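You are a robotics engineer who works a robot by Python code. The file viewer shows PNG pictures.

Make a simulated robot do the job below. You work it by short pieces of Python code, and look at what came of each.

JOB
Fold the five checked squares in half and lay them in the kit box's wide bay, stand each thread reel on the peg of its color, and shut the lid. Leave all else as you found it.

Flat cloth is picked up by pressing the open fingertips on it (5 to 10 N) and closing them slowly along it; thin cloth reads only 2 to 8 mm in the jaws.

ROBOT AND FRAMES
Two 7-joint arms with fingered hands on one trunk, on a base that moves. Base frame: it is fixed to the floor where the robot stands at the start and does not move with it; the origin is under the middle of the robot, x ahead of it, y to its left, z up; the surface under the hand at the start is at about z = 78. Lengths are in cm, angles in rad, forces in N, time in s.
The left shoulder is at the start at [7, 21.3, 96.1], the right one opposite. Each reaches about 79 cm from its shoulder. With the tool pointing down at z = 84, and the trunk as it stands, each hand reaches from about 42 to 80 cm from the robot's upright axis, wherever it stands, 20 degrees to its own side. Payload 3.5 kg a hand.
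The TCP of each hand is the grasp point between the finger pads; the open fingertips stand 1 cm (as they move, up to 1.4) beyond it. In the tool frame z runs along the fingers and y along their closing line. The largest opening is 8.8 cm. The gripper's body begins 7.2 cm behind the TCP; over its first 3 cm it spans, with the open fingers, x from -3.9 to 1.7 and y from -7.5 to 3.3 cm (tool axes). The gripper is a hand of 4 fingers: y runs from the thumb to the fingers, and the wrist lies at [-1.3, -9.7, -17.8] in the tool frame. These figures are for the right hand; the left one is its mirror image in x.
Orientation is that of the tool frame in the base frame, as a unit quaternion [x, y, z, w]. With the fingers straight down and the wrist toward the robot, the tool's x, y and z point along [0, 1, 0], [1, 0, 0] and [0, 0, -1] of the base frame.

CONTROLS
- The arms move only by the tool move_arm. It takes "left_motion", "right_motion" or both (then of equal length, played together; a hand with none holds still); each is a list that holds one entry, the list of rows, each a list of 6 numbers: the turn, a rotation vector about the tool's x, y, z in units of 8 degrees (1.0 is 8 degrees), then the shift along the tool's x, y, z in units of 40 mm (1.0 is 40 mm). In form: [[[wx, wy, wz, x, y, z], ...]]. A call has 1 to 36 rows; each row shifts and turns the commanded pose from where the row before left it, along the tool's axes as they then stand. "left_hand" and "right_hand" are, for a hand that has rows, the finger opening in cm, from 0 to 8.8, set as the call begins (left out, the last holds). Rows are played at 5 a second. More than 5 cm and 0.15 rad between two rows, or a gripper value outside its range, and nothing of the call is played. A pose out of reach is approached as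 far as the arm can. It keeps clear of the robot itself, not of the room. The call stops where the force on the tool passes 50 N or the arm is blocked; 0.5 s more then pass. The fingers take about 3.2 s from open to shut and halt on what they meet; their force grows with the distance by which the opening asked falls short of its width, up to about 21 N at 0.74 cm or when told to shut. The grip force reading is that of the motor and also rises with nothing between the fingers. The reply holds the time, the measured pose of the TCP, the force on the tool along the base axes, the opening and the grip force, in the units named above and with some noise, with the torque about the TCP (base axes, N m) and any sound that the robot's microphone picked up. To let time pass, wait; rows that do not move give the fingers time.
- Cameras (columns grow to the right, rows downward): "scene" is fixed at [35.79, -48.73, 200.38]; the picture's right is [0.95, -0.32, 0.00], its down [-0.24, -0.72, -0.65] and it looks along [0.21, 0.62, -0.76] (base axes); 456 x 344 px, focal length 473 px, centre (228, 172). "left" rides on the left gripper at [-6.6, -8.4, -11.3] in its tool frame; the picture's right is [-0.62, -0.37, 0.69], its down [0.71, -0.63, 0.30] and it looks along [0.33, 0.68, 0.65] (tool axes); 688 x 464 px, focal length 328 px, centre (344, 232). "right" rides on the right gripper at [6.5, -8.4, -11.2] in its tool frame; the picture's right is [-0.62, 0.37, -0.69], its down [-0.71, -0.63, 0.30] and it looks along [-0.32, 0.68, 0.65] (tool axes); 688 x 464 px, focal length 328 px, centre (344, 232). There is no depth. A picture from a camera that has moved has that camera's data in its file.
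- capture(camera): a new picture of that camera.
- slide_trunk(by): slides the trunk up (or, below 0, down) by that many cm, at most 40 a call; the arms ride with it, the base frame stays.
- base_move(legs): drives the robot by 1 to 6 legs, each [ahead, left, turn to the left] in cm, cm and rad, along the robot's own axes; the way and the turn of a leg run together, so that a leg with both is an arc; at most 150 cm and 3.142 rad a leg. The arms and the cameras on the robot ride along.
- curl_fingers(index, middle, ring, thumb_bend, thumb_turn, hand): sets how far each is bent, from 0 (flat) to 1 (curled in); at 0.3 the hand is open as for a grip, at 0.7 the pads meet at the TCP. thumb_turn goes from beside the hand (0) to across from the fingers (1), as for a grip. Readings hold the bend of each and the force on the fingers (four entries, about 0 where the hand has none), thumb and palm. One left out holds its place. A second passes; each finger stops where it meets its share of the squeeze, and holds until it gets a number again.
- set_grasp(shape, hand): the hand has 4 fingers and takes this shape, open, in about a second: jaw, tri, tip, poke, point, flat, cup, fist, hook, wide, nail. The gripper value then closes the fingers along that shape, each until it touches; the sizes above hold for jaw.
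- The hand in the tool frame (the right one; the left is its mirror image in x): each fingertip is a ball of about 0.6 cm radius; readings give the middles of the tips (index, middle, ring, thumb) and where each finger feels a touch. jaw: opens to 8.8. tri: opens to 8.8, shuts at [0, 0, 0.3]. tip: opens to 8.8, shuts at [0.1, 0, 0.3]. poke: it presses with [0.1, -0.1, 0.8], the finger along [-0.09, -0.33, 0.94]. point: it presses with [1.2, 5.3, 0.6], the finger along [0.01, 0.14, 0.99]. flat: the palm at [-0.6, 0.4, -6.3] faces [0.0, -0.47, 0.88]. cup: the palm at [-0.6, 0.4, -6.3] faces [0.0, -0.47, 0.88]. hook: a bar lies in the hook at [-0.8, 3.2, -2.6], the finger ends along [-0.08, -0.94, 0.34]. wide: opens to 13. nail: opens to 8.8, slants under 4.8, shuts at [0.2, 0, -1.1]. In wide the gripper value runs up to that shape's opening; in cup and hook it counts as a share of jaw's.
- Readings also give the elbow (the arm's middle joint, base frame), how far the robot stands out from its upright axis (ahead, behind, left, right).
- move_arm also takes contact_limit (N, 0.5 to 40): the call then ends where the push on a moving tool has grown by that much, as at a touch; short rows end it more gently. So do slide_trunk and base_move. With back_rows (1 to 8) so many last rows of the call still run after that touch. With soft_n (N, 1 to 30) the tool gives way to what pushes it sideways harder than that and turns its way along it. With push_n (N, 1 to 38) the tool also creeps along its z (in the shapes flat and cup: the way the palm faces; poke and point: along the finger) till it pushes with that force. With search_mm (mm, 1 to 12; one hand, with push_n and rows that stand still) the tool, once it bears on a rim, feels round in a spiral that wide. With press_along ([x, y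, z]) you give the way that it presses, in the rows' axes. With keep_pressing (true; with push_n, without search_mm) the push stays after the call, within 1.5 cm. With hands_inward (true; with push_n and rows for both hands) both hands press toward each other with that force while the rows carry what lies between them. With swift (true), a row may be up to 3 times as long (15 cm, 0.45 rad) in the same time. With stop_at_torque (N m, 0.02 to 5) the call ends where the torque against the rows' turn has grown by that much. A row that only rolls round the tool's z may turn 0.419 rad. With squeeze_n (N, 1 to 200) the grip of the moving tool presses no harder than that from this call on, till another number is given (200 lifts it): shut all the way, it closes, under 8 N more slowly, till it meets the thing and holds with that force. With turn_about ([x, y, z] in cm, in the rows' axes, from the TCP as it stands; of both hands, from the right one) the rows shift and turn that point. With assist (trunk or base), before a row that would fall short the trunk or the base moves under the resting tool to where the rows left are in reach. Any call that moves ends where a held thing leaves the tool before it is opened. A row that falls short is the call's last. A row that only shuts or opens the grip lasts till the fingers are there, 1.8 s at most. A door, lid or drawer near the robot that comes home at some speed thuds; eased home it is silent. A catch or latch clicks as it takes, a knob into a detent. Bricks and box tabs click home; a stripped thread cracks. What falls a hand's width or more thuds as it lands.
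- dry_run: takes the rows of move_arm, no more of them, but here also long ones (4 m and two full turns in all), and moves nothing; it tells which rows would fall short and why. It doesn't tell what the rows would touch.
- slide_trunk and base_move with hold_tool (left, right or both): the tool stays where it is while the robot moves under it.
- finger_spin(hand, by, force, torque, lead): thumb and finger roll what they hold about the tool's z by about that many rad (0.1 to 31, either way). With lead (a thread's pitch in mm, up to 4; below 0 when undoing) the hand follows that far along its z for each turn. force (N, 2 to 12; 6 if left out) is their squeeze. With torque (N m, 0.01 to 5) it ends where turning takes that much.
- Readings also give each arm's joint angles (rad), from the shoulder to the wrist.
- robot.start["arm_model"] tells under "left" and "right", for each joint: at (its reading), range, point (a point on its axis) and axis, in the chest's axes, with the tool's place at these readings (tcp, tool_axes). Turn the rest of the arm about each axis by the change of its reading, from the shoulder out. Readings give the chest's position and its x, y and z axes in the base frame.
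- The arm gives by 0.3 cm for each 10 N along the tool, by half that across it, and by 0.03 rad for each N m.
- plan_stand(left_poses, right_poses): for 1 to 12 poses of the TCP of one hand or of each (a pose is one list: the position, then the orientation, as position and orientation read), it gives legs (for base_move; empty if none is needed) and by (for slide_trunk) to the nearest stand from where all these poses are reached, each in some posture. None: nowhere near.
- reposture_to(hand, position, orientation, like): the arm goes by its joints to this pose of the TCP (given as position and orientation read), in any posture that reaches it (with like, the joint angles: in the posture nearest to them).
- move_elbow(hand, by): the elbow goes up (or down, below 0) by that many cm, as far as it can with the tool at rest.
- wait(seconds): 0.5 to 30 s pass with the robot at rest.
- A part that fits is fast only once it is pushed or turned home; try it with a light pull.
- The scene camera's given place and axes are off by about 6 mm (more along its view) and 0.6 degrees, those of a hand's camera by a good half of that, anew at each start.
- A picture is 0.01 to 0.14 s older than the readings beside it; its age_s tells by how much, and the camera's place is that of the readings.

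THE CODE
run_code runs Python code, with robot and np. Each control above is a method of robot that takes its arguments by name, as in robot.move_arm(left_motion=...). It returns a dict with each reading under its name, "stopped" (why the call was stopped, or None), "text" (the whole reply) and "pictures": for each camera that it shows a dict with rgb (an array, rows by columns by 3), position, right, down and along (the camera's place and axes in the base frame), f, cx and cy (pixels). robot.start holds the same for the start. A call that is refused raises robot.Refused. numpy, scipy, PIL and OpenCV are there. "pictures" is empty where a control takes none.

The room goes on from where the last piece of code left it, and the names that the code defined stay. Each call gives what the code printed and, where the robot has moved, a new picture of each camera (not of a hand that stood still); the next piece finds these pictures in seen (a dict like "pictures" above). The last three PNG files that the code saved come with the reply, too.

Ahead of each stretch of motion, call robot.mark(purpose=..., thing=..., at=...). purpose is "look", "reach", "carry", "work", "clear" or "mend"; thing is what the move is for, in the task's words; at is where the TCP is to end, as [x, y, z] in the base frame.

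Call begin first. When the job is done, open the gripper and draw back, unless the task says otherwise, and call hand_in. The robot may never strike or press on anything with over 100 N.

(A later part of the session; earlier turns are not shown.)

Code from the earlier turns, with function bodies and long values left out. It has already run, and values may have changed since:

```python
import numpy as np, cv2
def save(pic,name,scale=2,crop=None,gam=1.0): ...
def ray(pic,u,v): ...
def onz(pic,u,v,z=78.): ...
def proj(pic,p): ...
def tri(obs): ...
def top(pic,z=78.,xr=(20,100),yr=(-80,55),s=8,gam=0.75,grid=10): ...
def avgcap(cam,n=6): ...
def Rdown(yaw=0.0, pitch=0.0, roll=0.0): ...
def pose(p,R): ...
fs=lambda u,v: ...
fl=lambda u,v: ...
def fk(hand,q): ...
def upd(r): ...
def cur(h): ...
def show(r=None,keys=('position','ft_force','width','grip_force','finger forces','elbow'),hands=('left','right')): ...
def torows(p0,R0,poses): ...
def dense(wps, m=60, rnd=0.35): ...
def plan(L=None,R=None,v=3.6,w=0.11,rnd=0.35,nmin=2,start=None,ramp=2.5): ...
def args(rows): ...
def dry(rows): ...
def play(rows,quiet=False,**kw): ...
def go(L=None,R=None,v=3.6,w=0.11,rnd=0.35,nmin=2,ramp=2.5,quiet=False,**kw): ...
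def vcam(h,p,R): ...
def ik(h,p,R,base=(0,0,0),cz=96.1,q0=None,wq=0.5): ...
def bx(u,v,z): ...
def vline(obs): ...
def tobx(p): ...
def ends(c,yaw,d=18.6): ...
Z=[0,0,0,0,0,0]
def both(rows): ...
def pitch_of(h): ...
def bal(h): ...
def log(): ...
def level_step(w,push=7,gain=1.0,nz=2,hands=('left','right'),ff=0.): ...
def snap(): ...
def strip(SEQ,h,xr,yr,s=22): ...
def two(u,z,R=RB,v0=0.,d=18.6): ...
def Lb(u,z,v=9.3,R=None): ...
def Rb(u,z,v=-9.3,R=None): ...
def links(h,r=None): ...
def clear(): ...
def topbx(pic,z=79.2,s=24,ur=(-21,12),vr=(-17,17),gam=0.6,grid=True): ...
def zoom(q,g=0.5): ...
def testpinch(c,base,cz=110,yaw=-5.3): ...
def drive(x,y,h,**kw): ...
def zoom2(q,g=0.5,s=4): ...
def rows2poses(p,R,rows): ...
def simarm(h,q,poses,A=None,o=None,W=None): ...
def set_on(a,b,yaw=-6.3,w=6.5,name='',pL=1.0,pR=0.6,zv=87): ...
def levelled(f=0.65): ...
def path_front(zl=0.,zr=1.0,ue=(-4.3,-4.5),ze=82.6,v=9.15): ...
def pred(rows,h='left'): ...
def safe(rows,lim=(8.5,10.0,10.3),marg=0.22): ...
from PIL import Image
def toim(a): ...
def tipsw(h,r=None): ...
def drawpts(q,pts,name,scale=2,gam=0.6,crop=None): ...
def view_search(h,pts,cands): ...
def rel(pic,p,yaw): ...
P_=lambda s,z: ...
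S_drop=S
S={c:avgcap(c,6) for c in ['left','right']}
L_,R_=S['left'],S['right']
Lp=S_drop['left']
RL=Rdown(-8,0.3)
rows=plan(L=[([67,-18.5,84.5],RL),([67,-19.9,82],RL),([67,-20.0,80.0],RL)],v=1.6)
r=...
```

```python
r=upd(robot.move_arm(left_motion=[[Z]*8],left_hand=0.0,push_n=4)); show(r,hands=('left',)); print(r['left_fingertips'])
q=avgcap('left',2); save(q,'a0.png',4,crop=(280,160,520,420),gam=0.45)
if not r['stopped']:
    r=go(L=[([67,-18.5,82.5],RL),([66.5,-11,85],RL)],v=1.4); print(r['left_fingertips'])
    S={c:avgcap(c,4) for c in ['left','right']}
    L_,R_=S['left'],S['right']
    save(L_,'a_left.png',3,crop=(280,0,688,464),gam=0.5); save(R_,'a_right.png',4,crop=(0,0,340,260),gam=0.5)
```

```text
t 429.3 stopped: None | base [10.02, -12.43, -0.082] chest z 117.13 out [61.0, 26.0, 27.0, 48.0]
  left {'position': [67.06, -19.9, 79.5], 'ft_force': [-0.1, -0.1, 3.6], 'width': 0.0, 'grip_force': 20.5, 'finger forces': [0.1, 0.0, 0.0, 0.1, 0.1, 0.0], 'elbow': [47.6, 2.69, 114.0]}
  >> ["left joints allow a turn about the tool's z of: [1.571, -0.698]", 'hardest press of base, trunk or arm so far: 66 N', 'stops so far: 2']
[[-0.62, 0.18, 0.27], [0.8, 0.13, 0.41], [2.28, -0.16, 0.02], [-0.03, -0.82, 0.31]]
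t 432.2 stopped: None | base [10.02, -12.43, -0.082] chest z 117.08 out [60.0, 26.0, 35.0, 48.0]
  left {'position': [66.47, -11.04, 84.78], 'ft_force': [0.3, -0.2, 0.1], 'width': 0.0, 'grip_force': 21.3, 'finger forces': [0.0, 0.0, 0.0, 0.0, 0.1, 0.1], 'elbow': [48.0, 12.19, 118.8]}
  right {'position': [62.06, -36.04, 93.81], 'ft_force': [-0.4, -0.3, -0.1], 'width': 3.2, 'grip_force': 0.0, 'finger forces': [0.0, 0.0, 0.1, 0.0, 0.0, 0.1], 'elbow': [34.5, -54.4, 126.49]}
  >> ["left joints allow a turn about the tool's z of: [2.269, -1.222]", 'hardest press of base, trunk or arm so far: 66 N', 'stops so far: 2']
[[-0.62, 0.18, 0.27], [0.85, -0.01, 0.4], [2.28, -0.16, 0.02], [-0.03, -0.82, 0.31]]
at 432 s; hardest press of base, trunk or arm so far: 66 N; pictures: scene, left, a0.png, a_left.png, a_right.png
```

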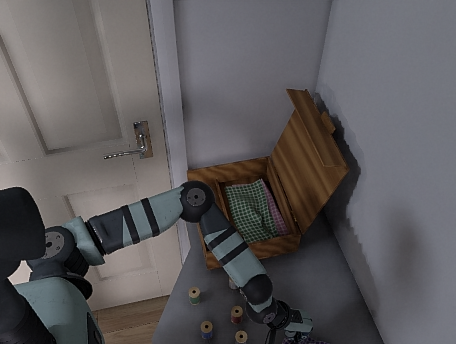

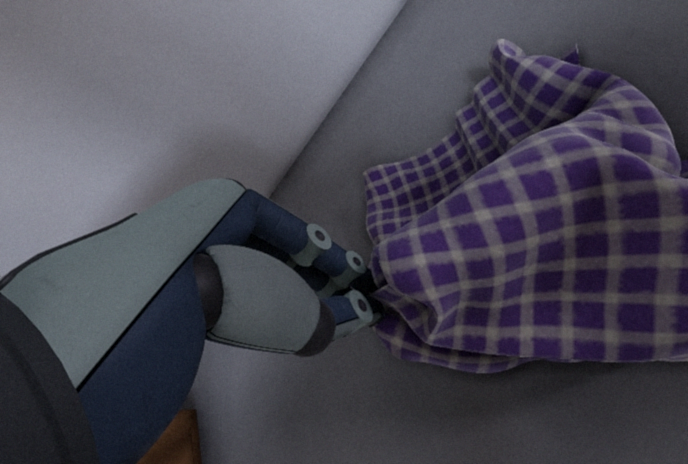

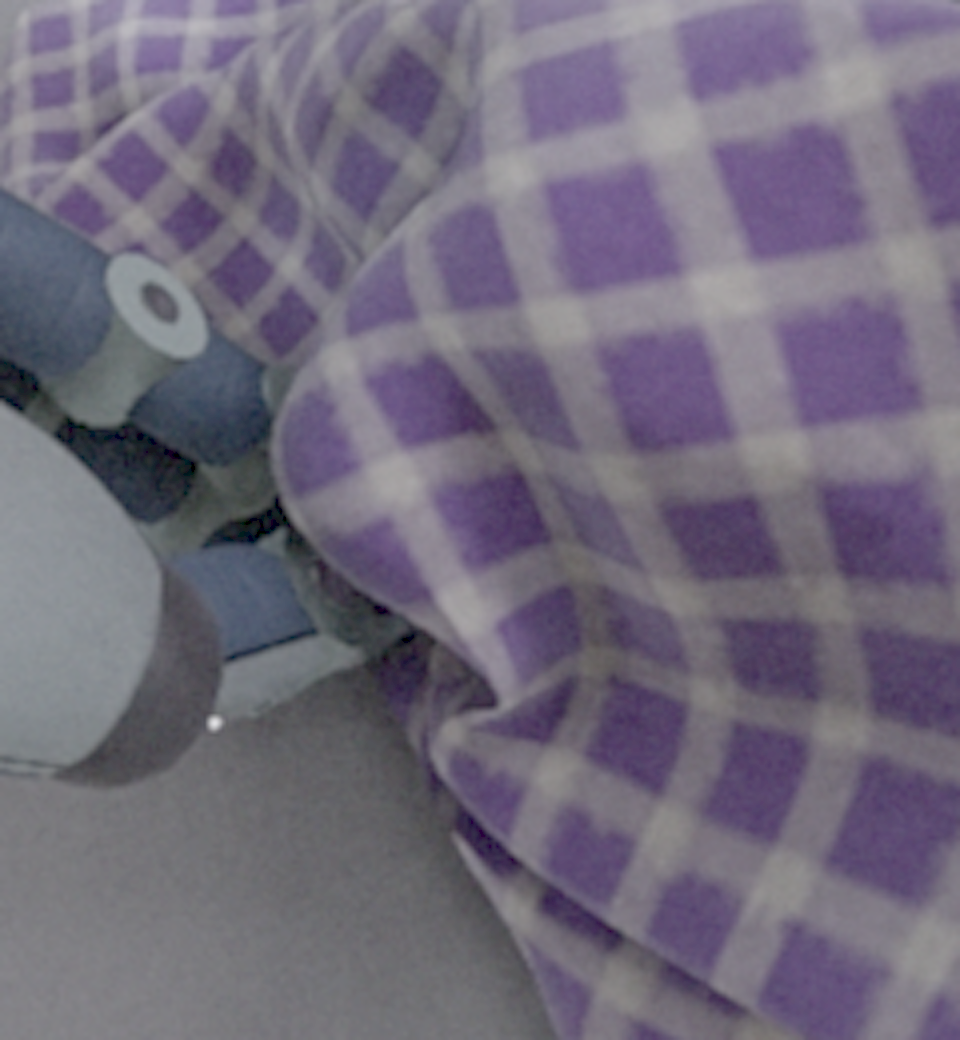

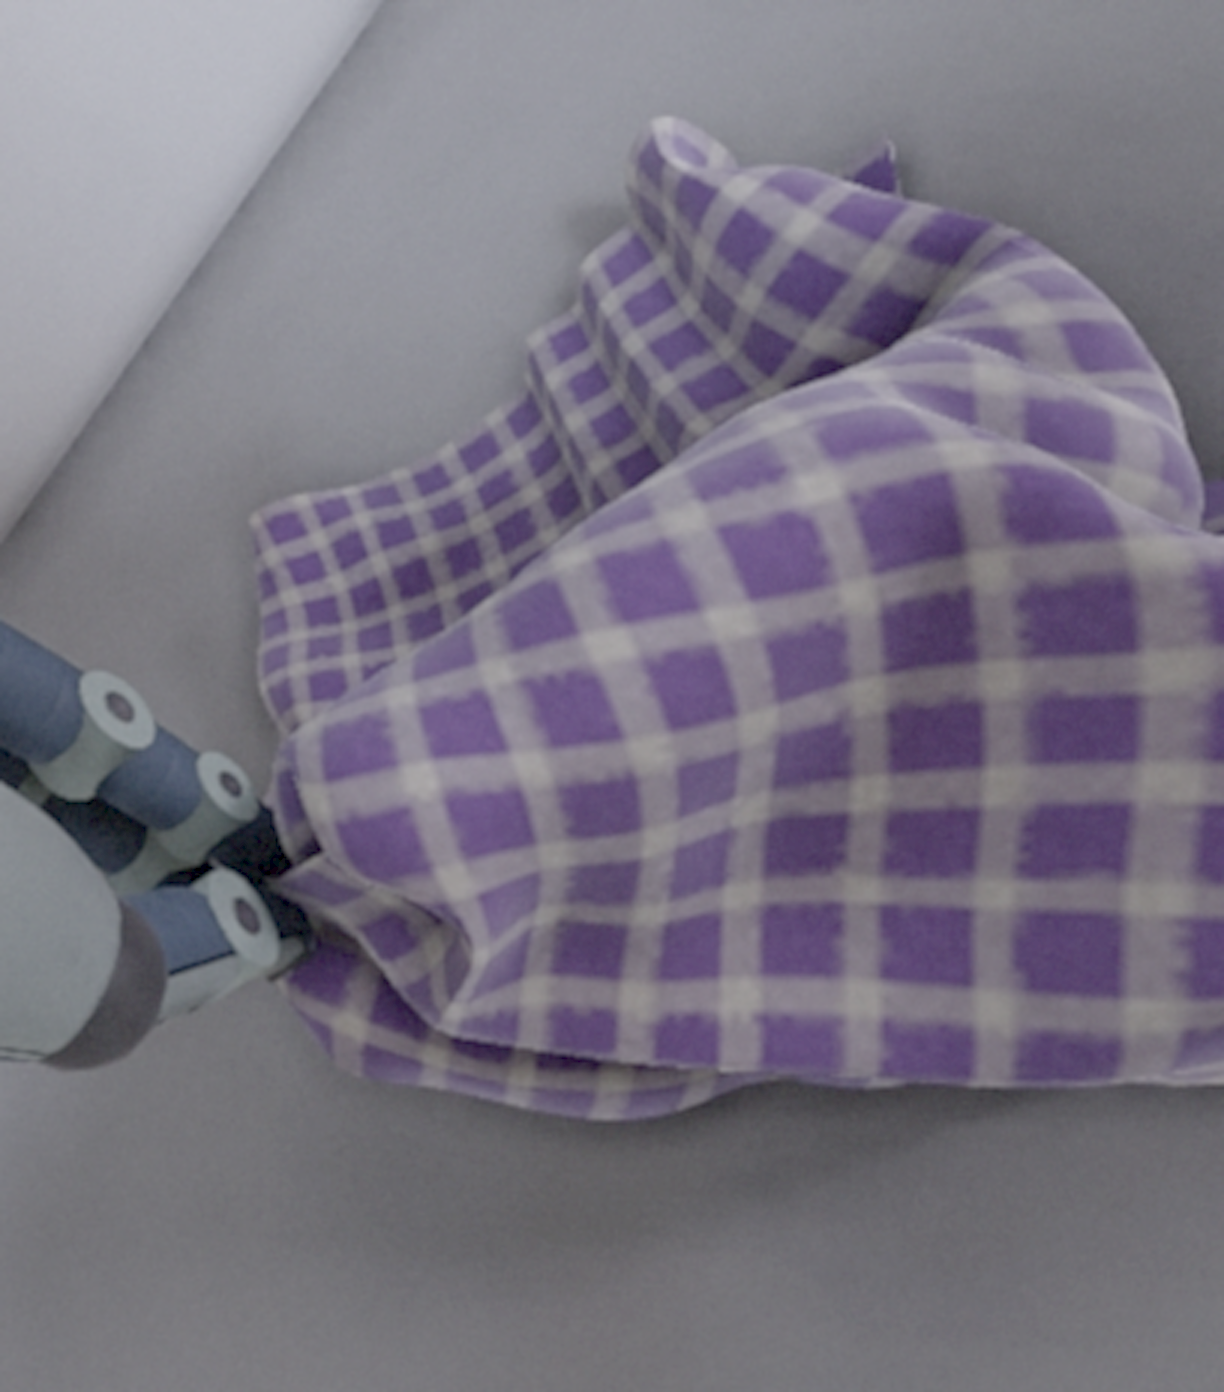

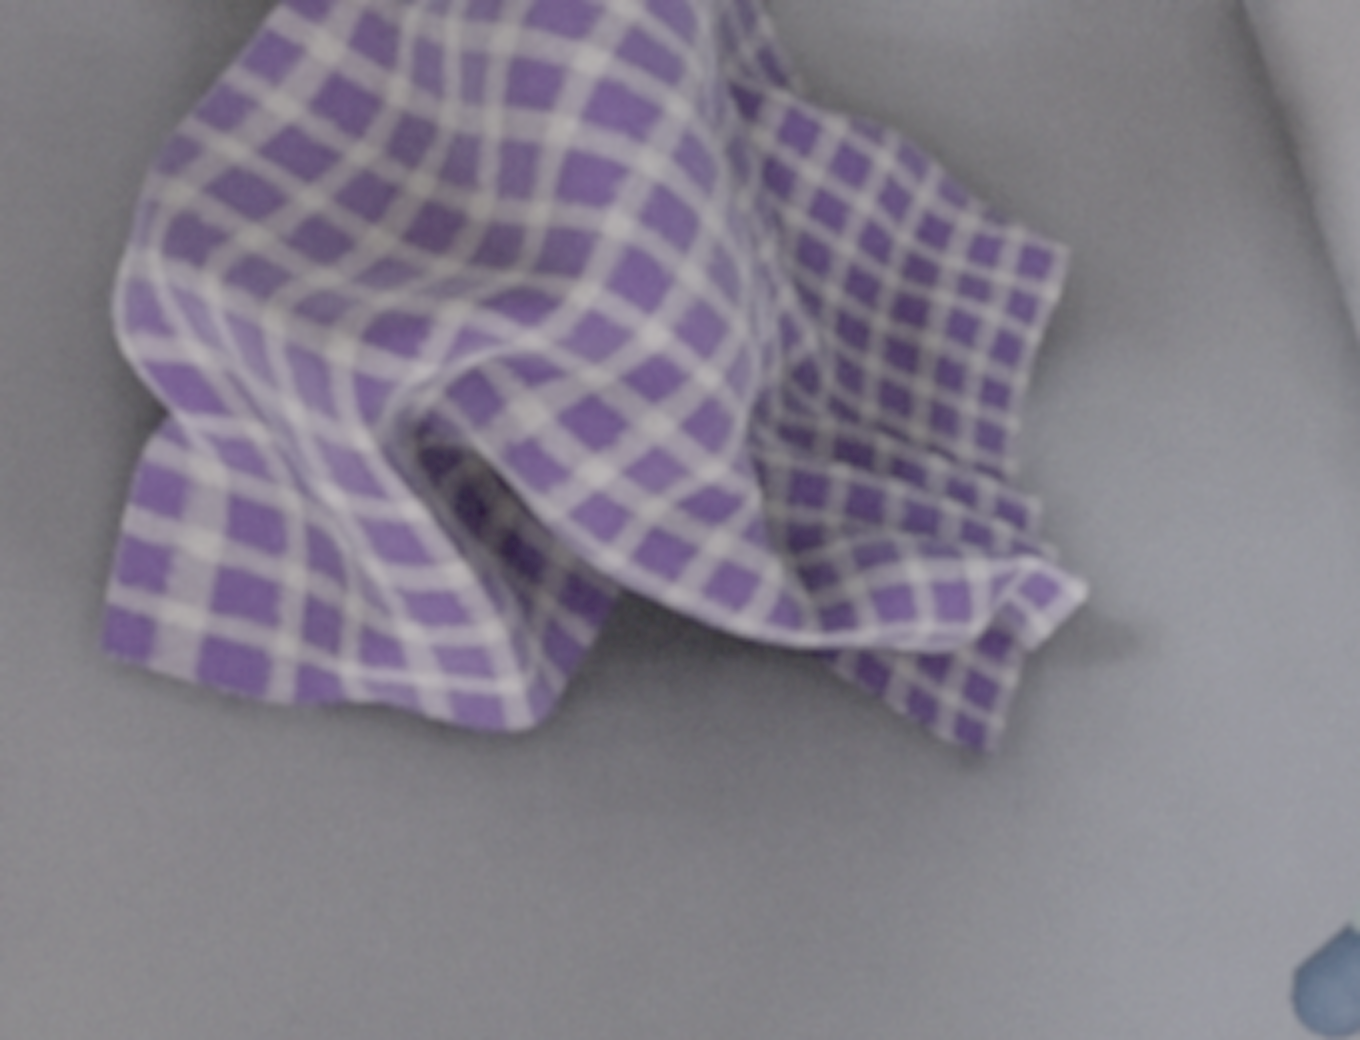

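```python
ims=[top(p,z=78.5,xr=(52,84),yr=(-36,-6),s=26,gam=0.55,grid=5) for p in (L_,R_)]
Image.fromarray(np.hstack(ims)).save('t_l.png')
print('A',tri([(L_,280+252/3,517/3),(R_,1068/4,248/4)]))
print('B',tri([(L_,280+892/3,142/3),(R_,988/4,757/4)]))
print('C',np.round(onz(R_,103/4,652/4,z=78.4),1))
print('pleat',tri([(L_,280+665/3,118/3),(R_,1087/4,592/4)]))
```

```text
A (array([ 76.04, -15.24,  80.83]), array([0.03, 0.03]))
B (array([ 69.25, -27.12,  79.21]), array([0.1, 0.1]))
C [ 55.4 -22.   78.4]
pleat (array([ 70.89, -24.88,  82.65]), array([0.03, 0.03]))
at 432 s; hardest press of base, trunk or arm so far: 66 N; pictures: t_l.png
```

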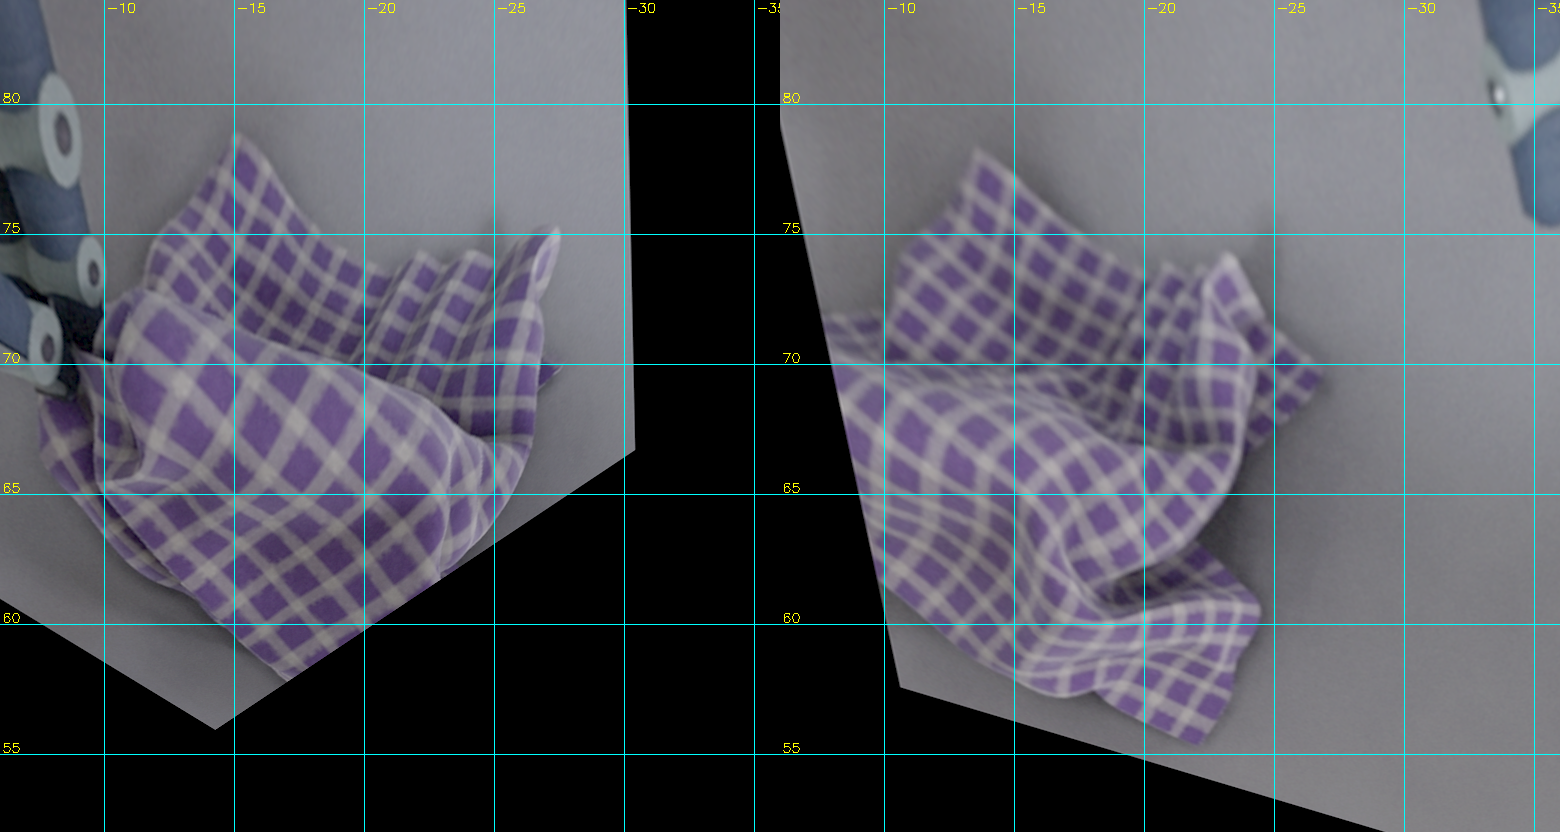

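```python
robot.mark(purpose='mend',thing='purple checked square (draw its right corner out)',at=[68.9,-25.6,79.3])
RR=Rdown(25,0)
rows=plan(R=[([68,-30,85],RR),([68.7,-28,80.8],RR),([69.0,-25.6,80.5],RR)],v=2.0)
if safe(rows):
    r=play(rows,right_hand=0.8,quiet=True)
    r=upd(robot.move_arm(right_motion=[[Z]*5],push_n=4)); log()
    q=avgcap('right',2); save(q,'a_right.png',3,crop=(0,60,460,464),gam=0.45)
```

```text
t436.6 | l w0.00 z84.77 p-0.1 F[0.4, -0.2, -0.1] y0.0 f(0.08,0.27,0.40) th(-0.82,0.31) | r w0.74 z79.86 p0.3 F[-0.8, -0.2, 0.7] y0.0 f(1.02,0.32,0.30) th(-1.11,0.25)
at 437 s; hardest press of base, trunk or arm so far: 66 N; pictures: scene, right, a_right.png
```

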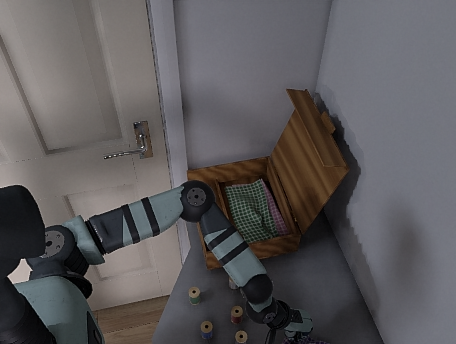

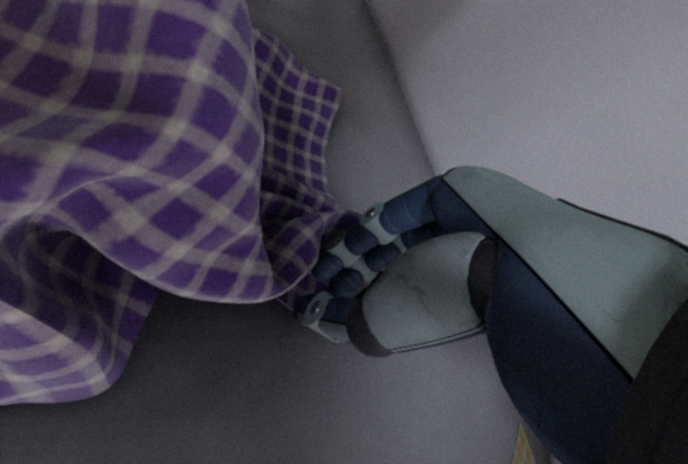

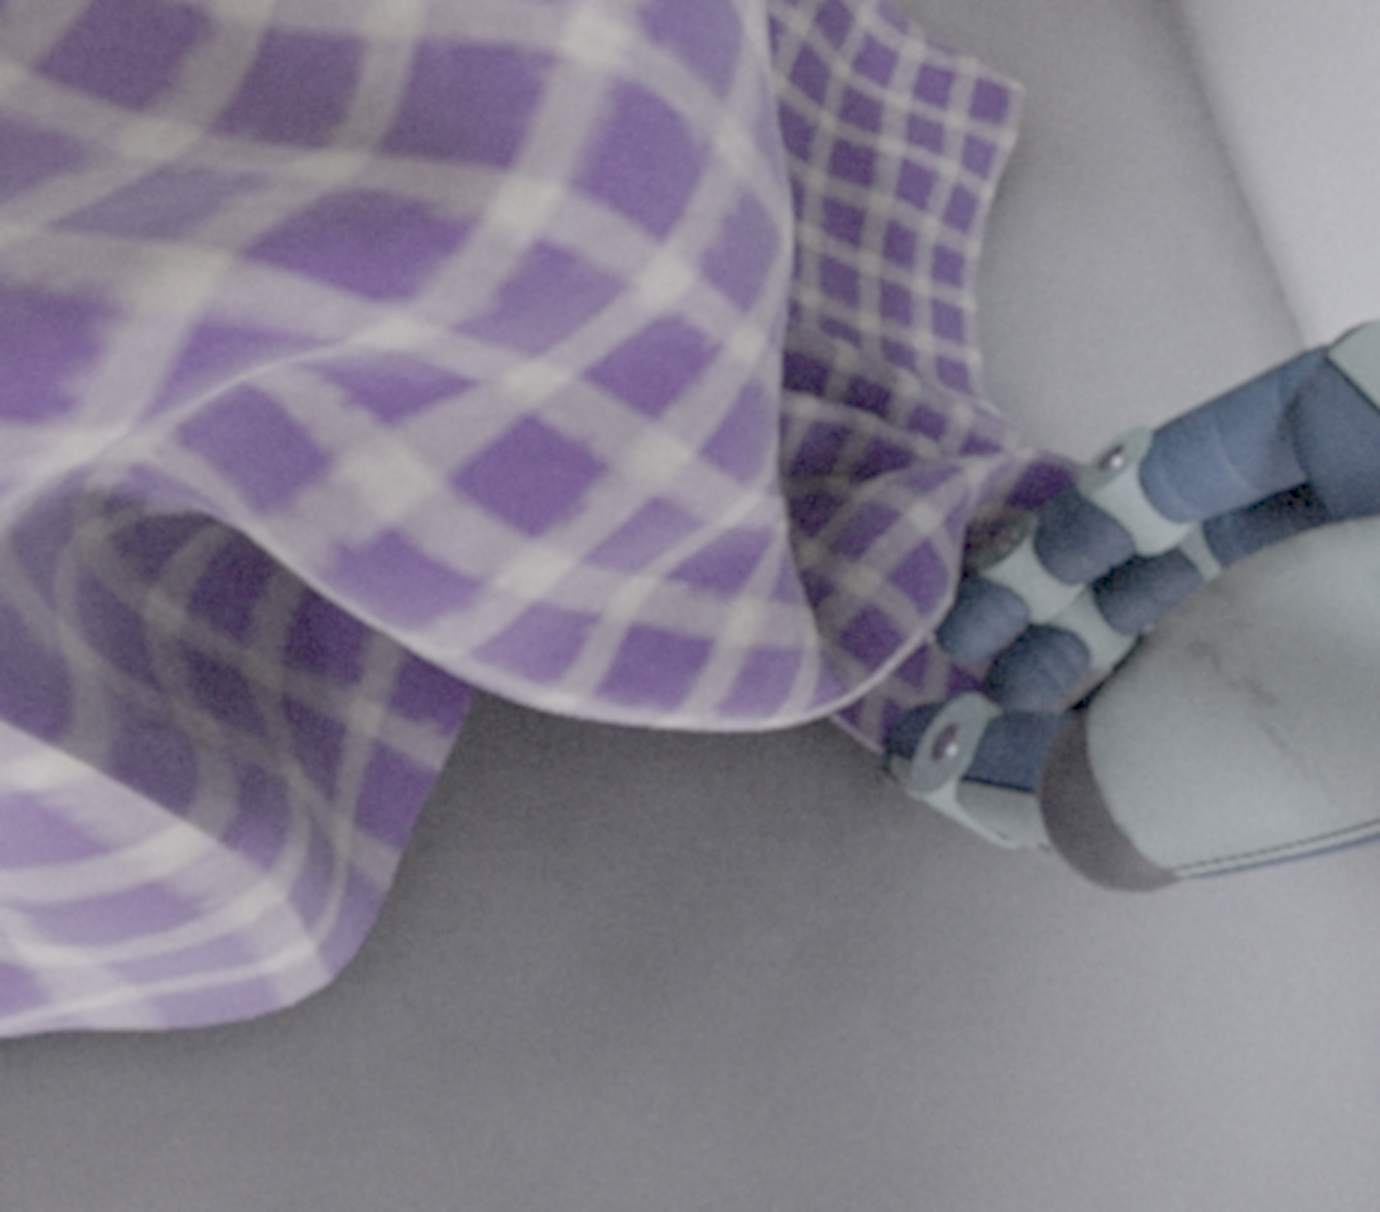

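```python
r=upd(robot.move_arm(right_motion=[[[0,0,0,0.3/4,0,0.55/4]]+[Z]*3],push_n=4)); log()
p,R_c=cur('right')
rows=plan(R=[([p[0]-1.5,p[1]-4,p[2]],Rdown(18,0)),([p[0]-5,p[1]-7.5,p[2]],Rdown(8,0))],v=1.0)
r=play(rows,push_n=4); log()
S={c:avgcap(c,3) for c in ['left','right']}
L_,R_=S['left'],S['right']
save(L_,'a_left.png',3,crop=(280,0,688,464),gam=0.5); save(R_,'a_right.png',3,crop=(0,0,460,464),gam=0.45)
```

```text
t437.9 | l w0.00 z84.77 p-0.1 F[0.4, -0.4, -0.1] y0.0 f(0.08,0.27,0.40) th(-0.82,0.31) | r w0.74 z79.27 p0.5 F[-0.3, -0.9, 5.0] y0.0 f(0.88,0.31,0.26) th(-1.11,0.25) 
t 440.8 stopped: None | base [10.02, -12.43, -0.082] chest z 117.33 out [60.0, 26.0, 35.0, 43.0]
  left {'position': [66.47, -11.02, 84.76], 'ft_force': [0.3, -0.9, -0.2], 'width': 0.0, 'grip_force': 20.7, 'finger forces': [0.0, 0.0, 0.0, 0.0, 0.0, 0.0], 'elbow': [48.0, 12.19, 118.8]}
  right {'position': [64.03, -32.63, 79.33], 'ft_force': [0.3, 1.4, 2.9], 'width': 0.7, 'grip_force': 0.1, 'finger forces': [0.0, 0.0, 0.0, 0.0, 0.0, 0.1], 'elbow': [39.8, -50.38, 117.3]}
  >> ["right joints allow a turn about the tool's z of: [1.571, -1.92]", 'hardest press of base, trunk or arm so far: 66 N', 'stops so far: 2']
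t440.8 | l w0.00 z84.76 p-0.1 F[0.3, -0.9, -0.2] y0.0 f(0.08,0.27,0.40) th(-0.82,0.31) | r w0.70 z79.33 p0.2 F[0.3, 1.4, 2.9] y2.2 f(0.96,0.42,0.35) th(-1.11,0.25)
at 441 s; hardest press of base, trunk or arm so far: 66 N; pictures: scene, right, a_left.png, a_right.png
```

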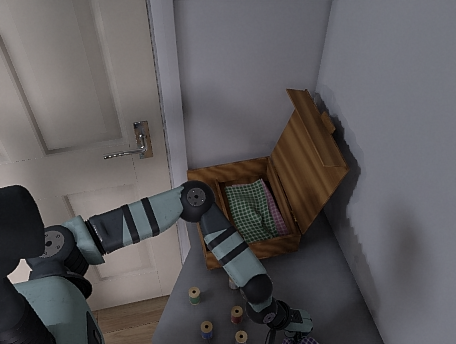

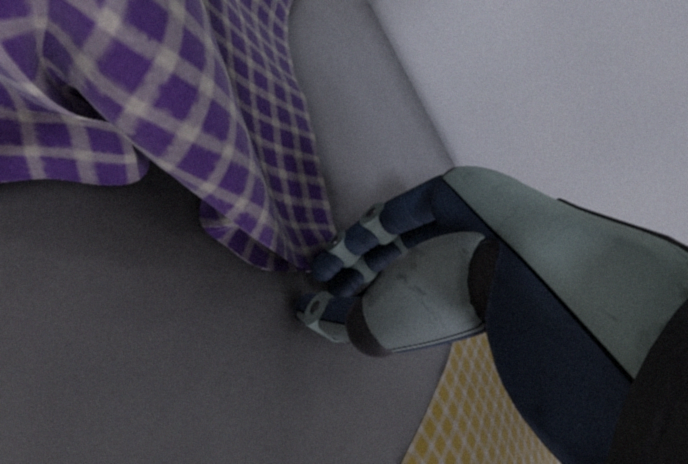

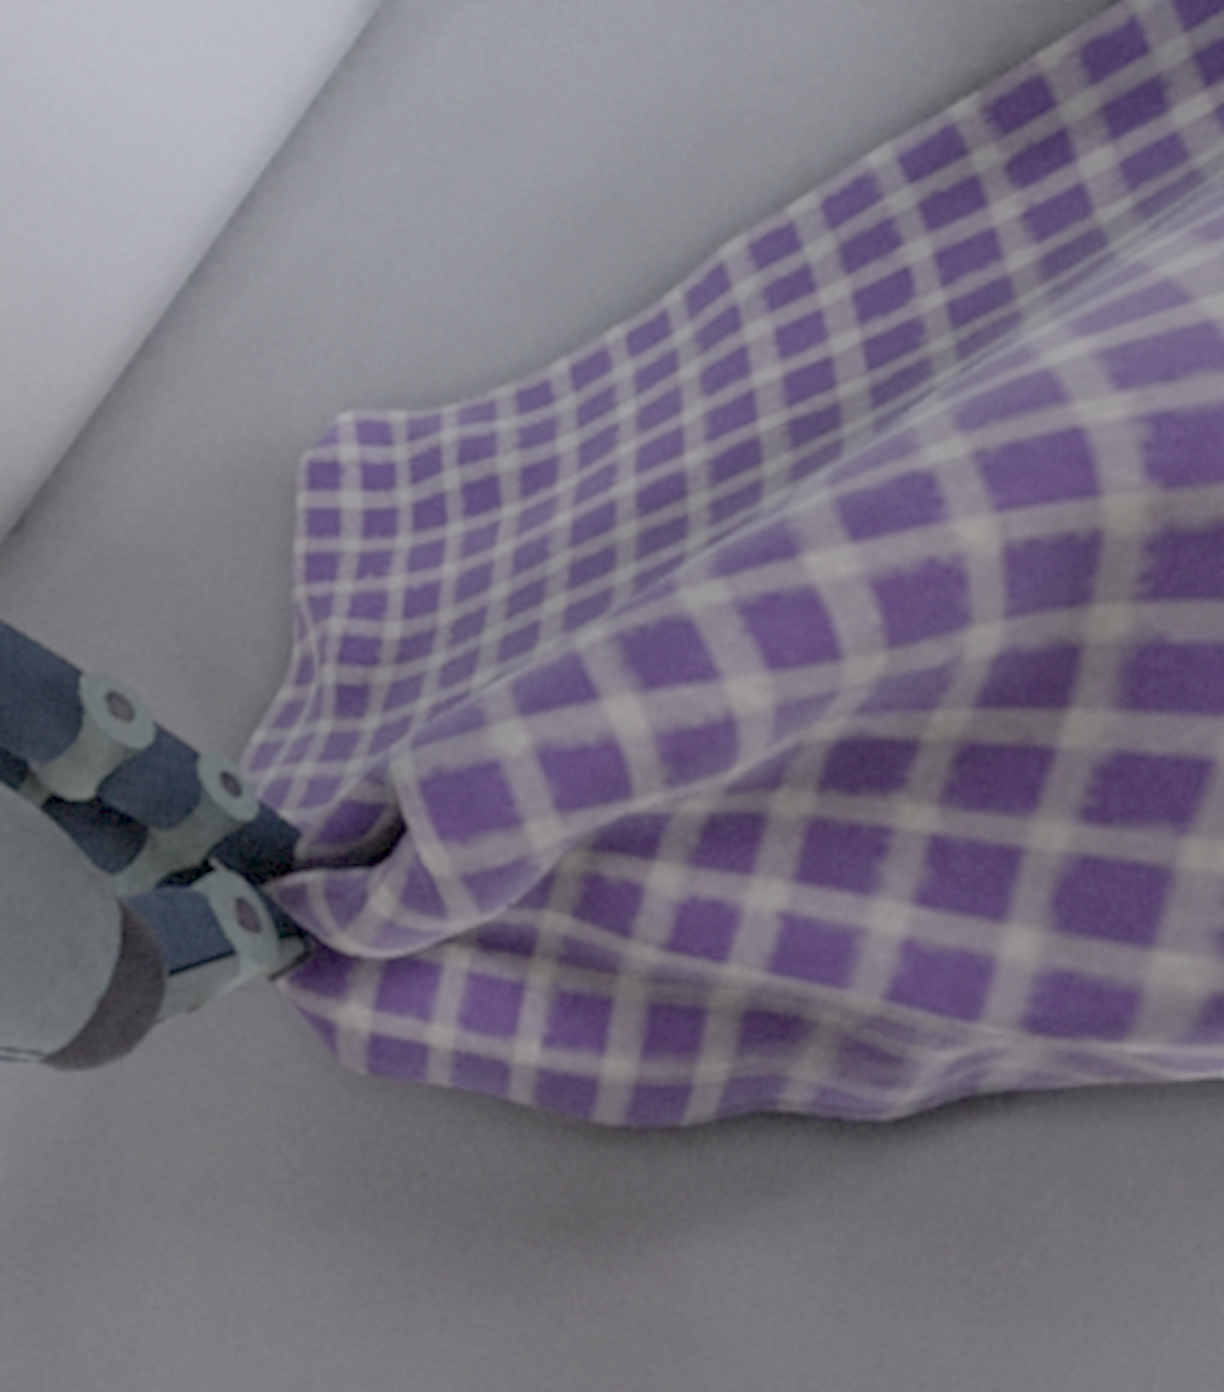

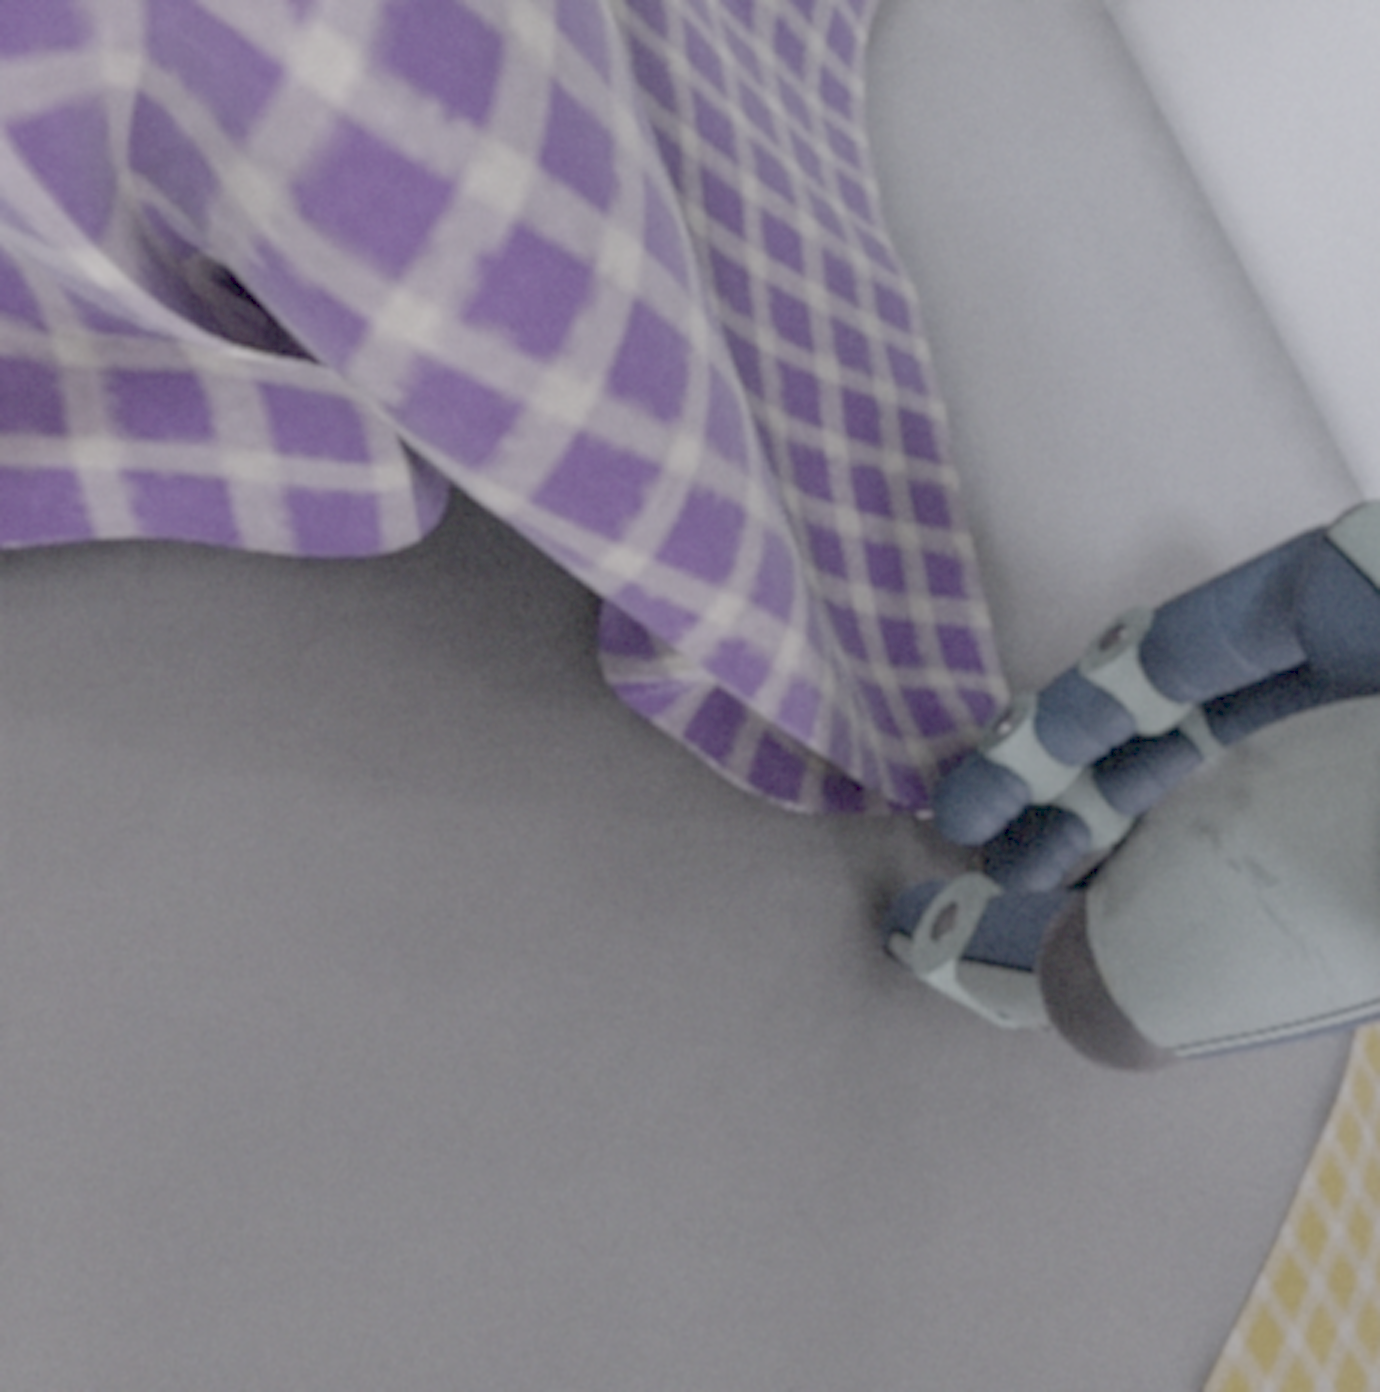

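```python
robot.mark(purpose='mend',thing='purple checked square (let go and go to its far corners)',at=[70,-10,90])
r=go(L=[([66.0,-11.5,81.2],RL)],R=[([64,-32.8,83],Rdown(5,0))],v=1.4,quiet=True)
r=upd(robot.move_arm(left_motion=[[Z]*5],left_hand=3.0))
rows=plan(L=[([66,-10,86],RL),([68,-7,91],Rdown(-25,-3))],R=[([63.5,-32.8,86],Rdown(0,0)),([62,-31,91],Rdown(-12,-3))],v=2.0)
if safe(rows): r=play(rows,right_hand=4.5)
S={c:avgcap(c,5) for c in ['left','right']}
L_,R_=S['left'],S['right']
ims=[top(p,z=78.5,xr=(48,84),yr=(-38,-2),s=22,gam=0.55,grid=5) for p in (L_,R_)]
Image.fromarray(np.hstack(ims)).save('t_l.png')
```

```text
pred max v [-16.1 -32.4 -34.5] end q [ 1.83  0.5   1.09  1.62  0.77  0.2  -0.82] least margin 0.59 at j5
t 446.8 stopped: None | base [10.02, -12.43, -0.082] chest z 117.06 out [63.0, 26.0, 41.0, 40.0]
  left {'position': [68.02, -6.92, 91.0], 'ft_force': [0.2, -0.2, -0.1], 'width': 3.1, 'grip_force': 0.0, 'finger forces': [0.0, 0.0, 0.0, 0.1, 0.0, 0.0], 'elbow': [46.09, 17.9, 122.9]}
  right {'position': [61.98, -30.96, 90.96], 'ft_force': [-0.3, -0.3, 0.0], 'width': 4.29, 'grip_force': 0.0, 'finger forces': [0.0, 0.0, 0.0, 0.0, 0.1, 0.1], 'elbow': [40.11, -47.91, 124.71]}
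  >> ["left joints allow a turn about the tool's z of: [1.745, -1.571]", "right joints allow a turn about the tool's z of: [1.571, -4.538]", 'hardest press of base, trunk or arm so far: 66 N', 'stops so far: 2']
at 447 s; hardest press of base, trunk or arm so far: 66 N; pictures: scene, right, left, t_l.png
```

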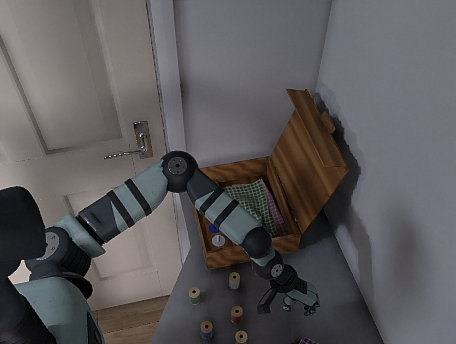

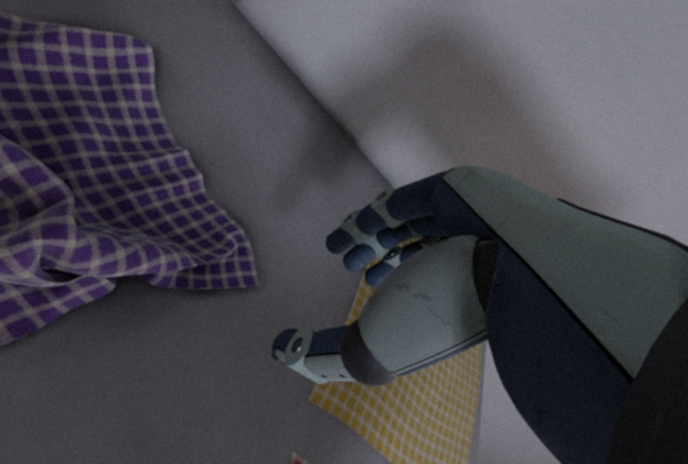

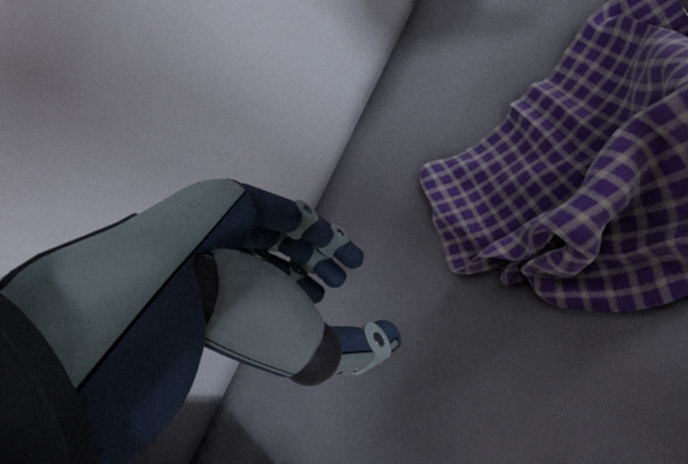

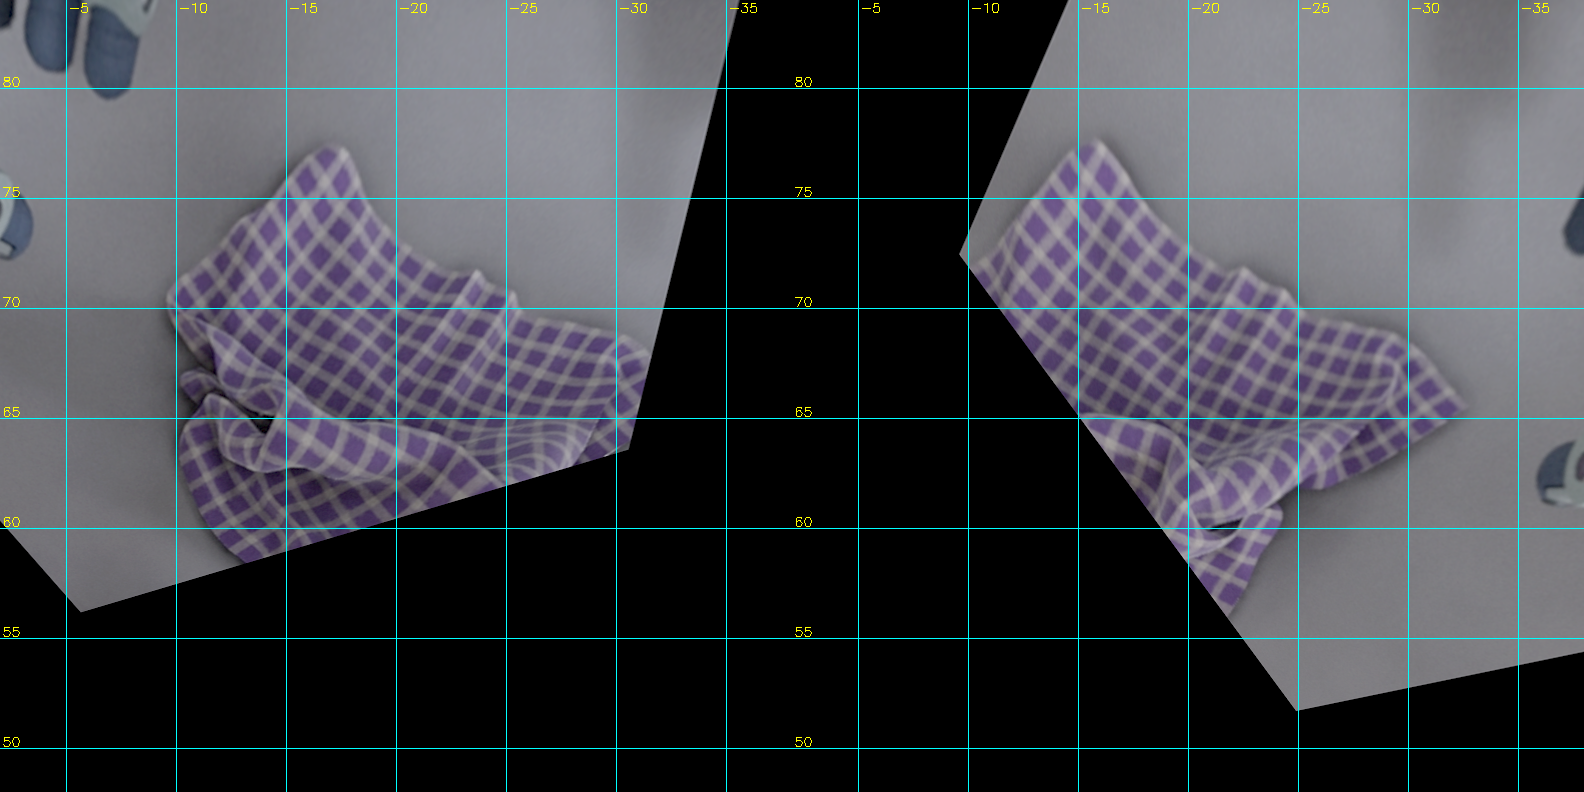

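```python
robot.mark(purpose='mend',thing='purple checked square (pinch its two far corners)',at=[72.9,-16.0,79.3])
RL,RR=Rdown(-48,0.8),Rdown(-22,0.3)
a=np.array([72.7,-16.1]); b=np.array([65.7,-29.0])
rows=plan(L=[([*(a+[-0.5,1.5]),86],RL),([*a,82.3],RL)],R=[([*(b+[-0.5,-0.8]),86],RR),([*b,82.3],RR)],v=1.8)
if safe(rows):
    r=play(rows,left_hand=4.6,right_hand=4.5)
    S={c:avgcap(c,3) for c in ['left','right']}
    for h,cr in (('left',(280,120,620,460)),('right',(80,120,420,460))):
        T=tipsw(h); drawpts(S[h],[([t[0],t[1],z],c) for t in T for z,c in ((78.4,(255,255,0)),(80,(255,0,0)))],'a_%s.png'%h,3,crop=cr,gam=0.5)
```

```text
pred max v [-16.1 -32.4 -34.5] end q [ 1.56  0.18  1.02  1.04  0.42 -0.1  -1.28] least margin 0.59 at j2
t 449.1 stopped: None | base [10.02, -12.43, -0.082] chest z 117.06 out [69.0, 26.0, 32.0, 34.0]
  left {'position': [72.75, -16.16, 82.2], 'ft_force': [0.4, -0.2, 0.2], 'width': 4.45, 'grip_force': 0.0, 'finger forces': [0.0, 0.0, 0.0, 0.0, 0.0, 0.0], 'elbow': [48.32, 8.61, 115.52]}
  right {'position': [65.76, -29.01, 82.32], 'ft_force': [-0.4, -0.3, 0.2], 'width': 4.29, 'grip_force': 0.0, 'finger forces': [0.1, 0.1, 0.0, 0.1, 0.1, 0.1], 'elbow': [43.61, -41.8, 118.82]}
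  >> ["left joints allow a turn about the tool's z of: [0.524, -1.222]", "right joints allow a turn about the tool's z of: [1.047, -2.443]", 'hardest press of base, trunk or arm so far: 66 N', 'stops so far: 2']
at 449 s; hardest press of base, trunk or arm so far: 66 N; pictures: scene, right, left, a_left.png, a_right.png
```

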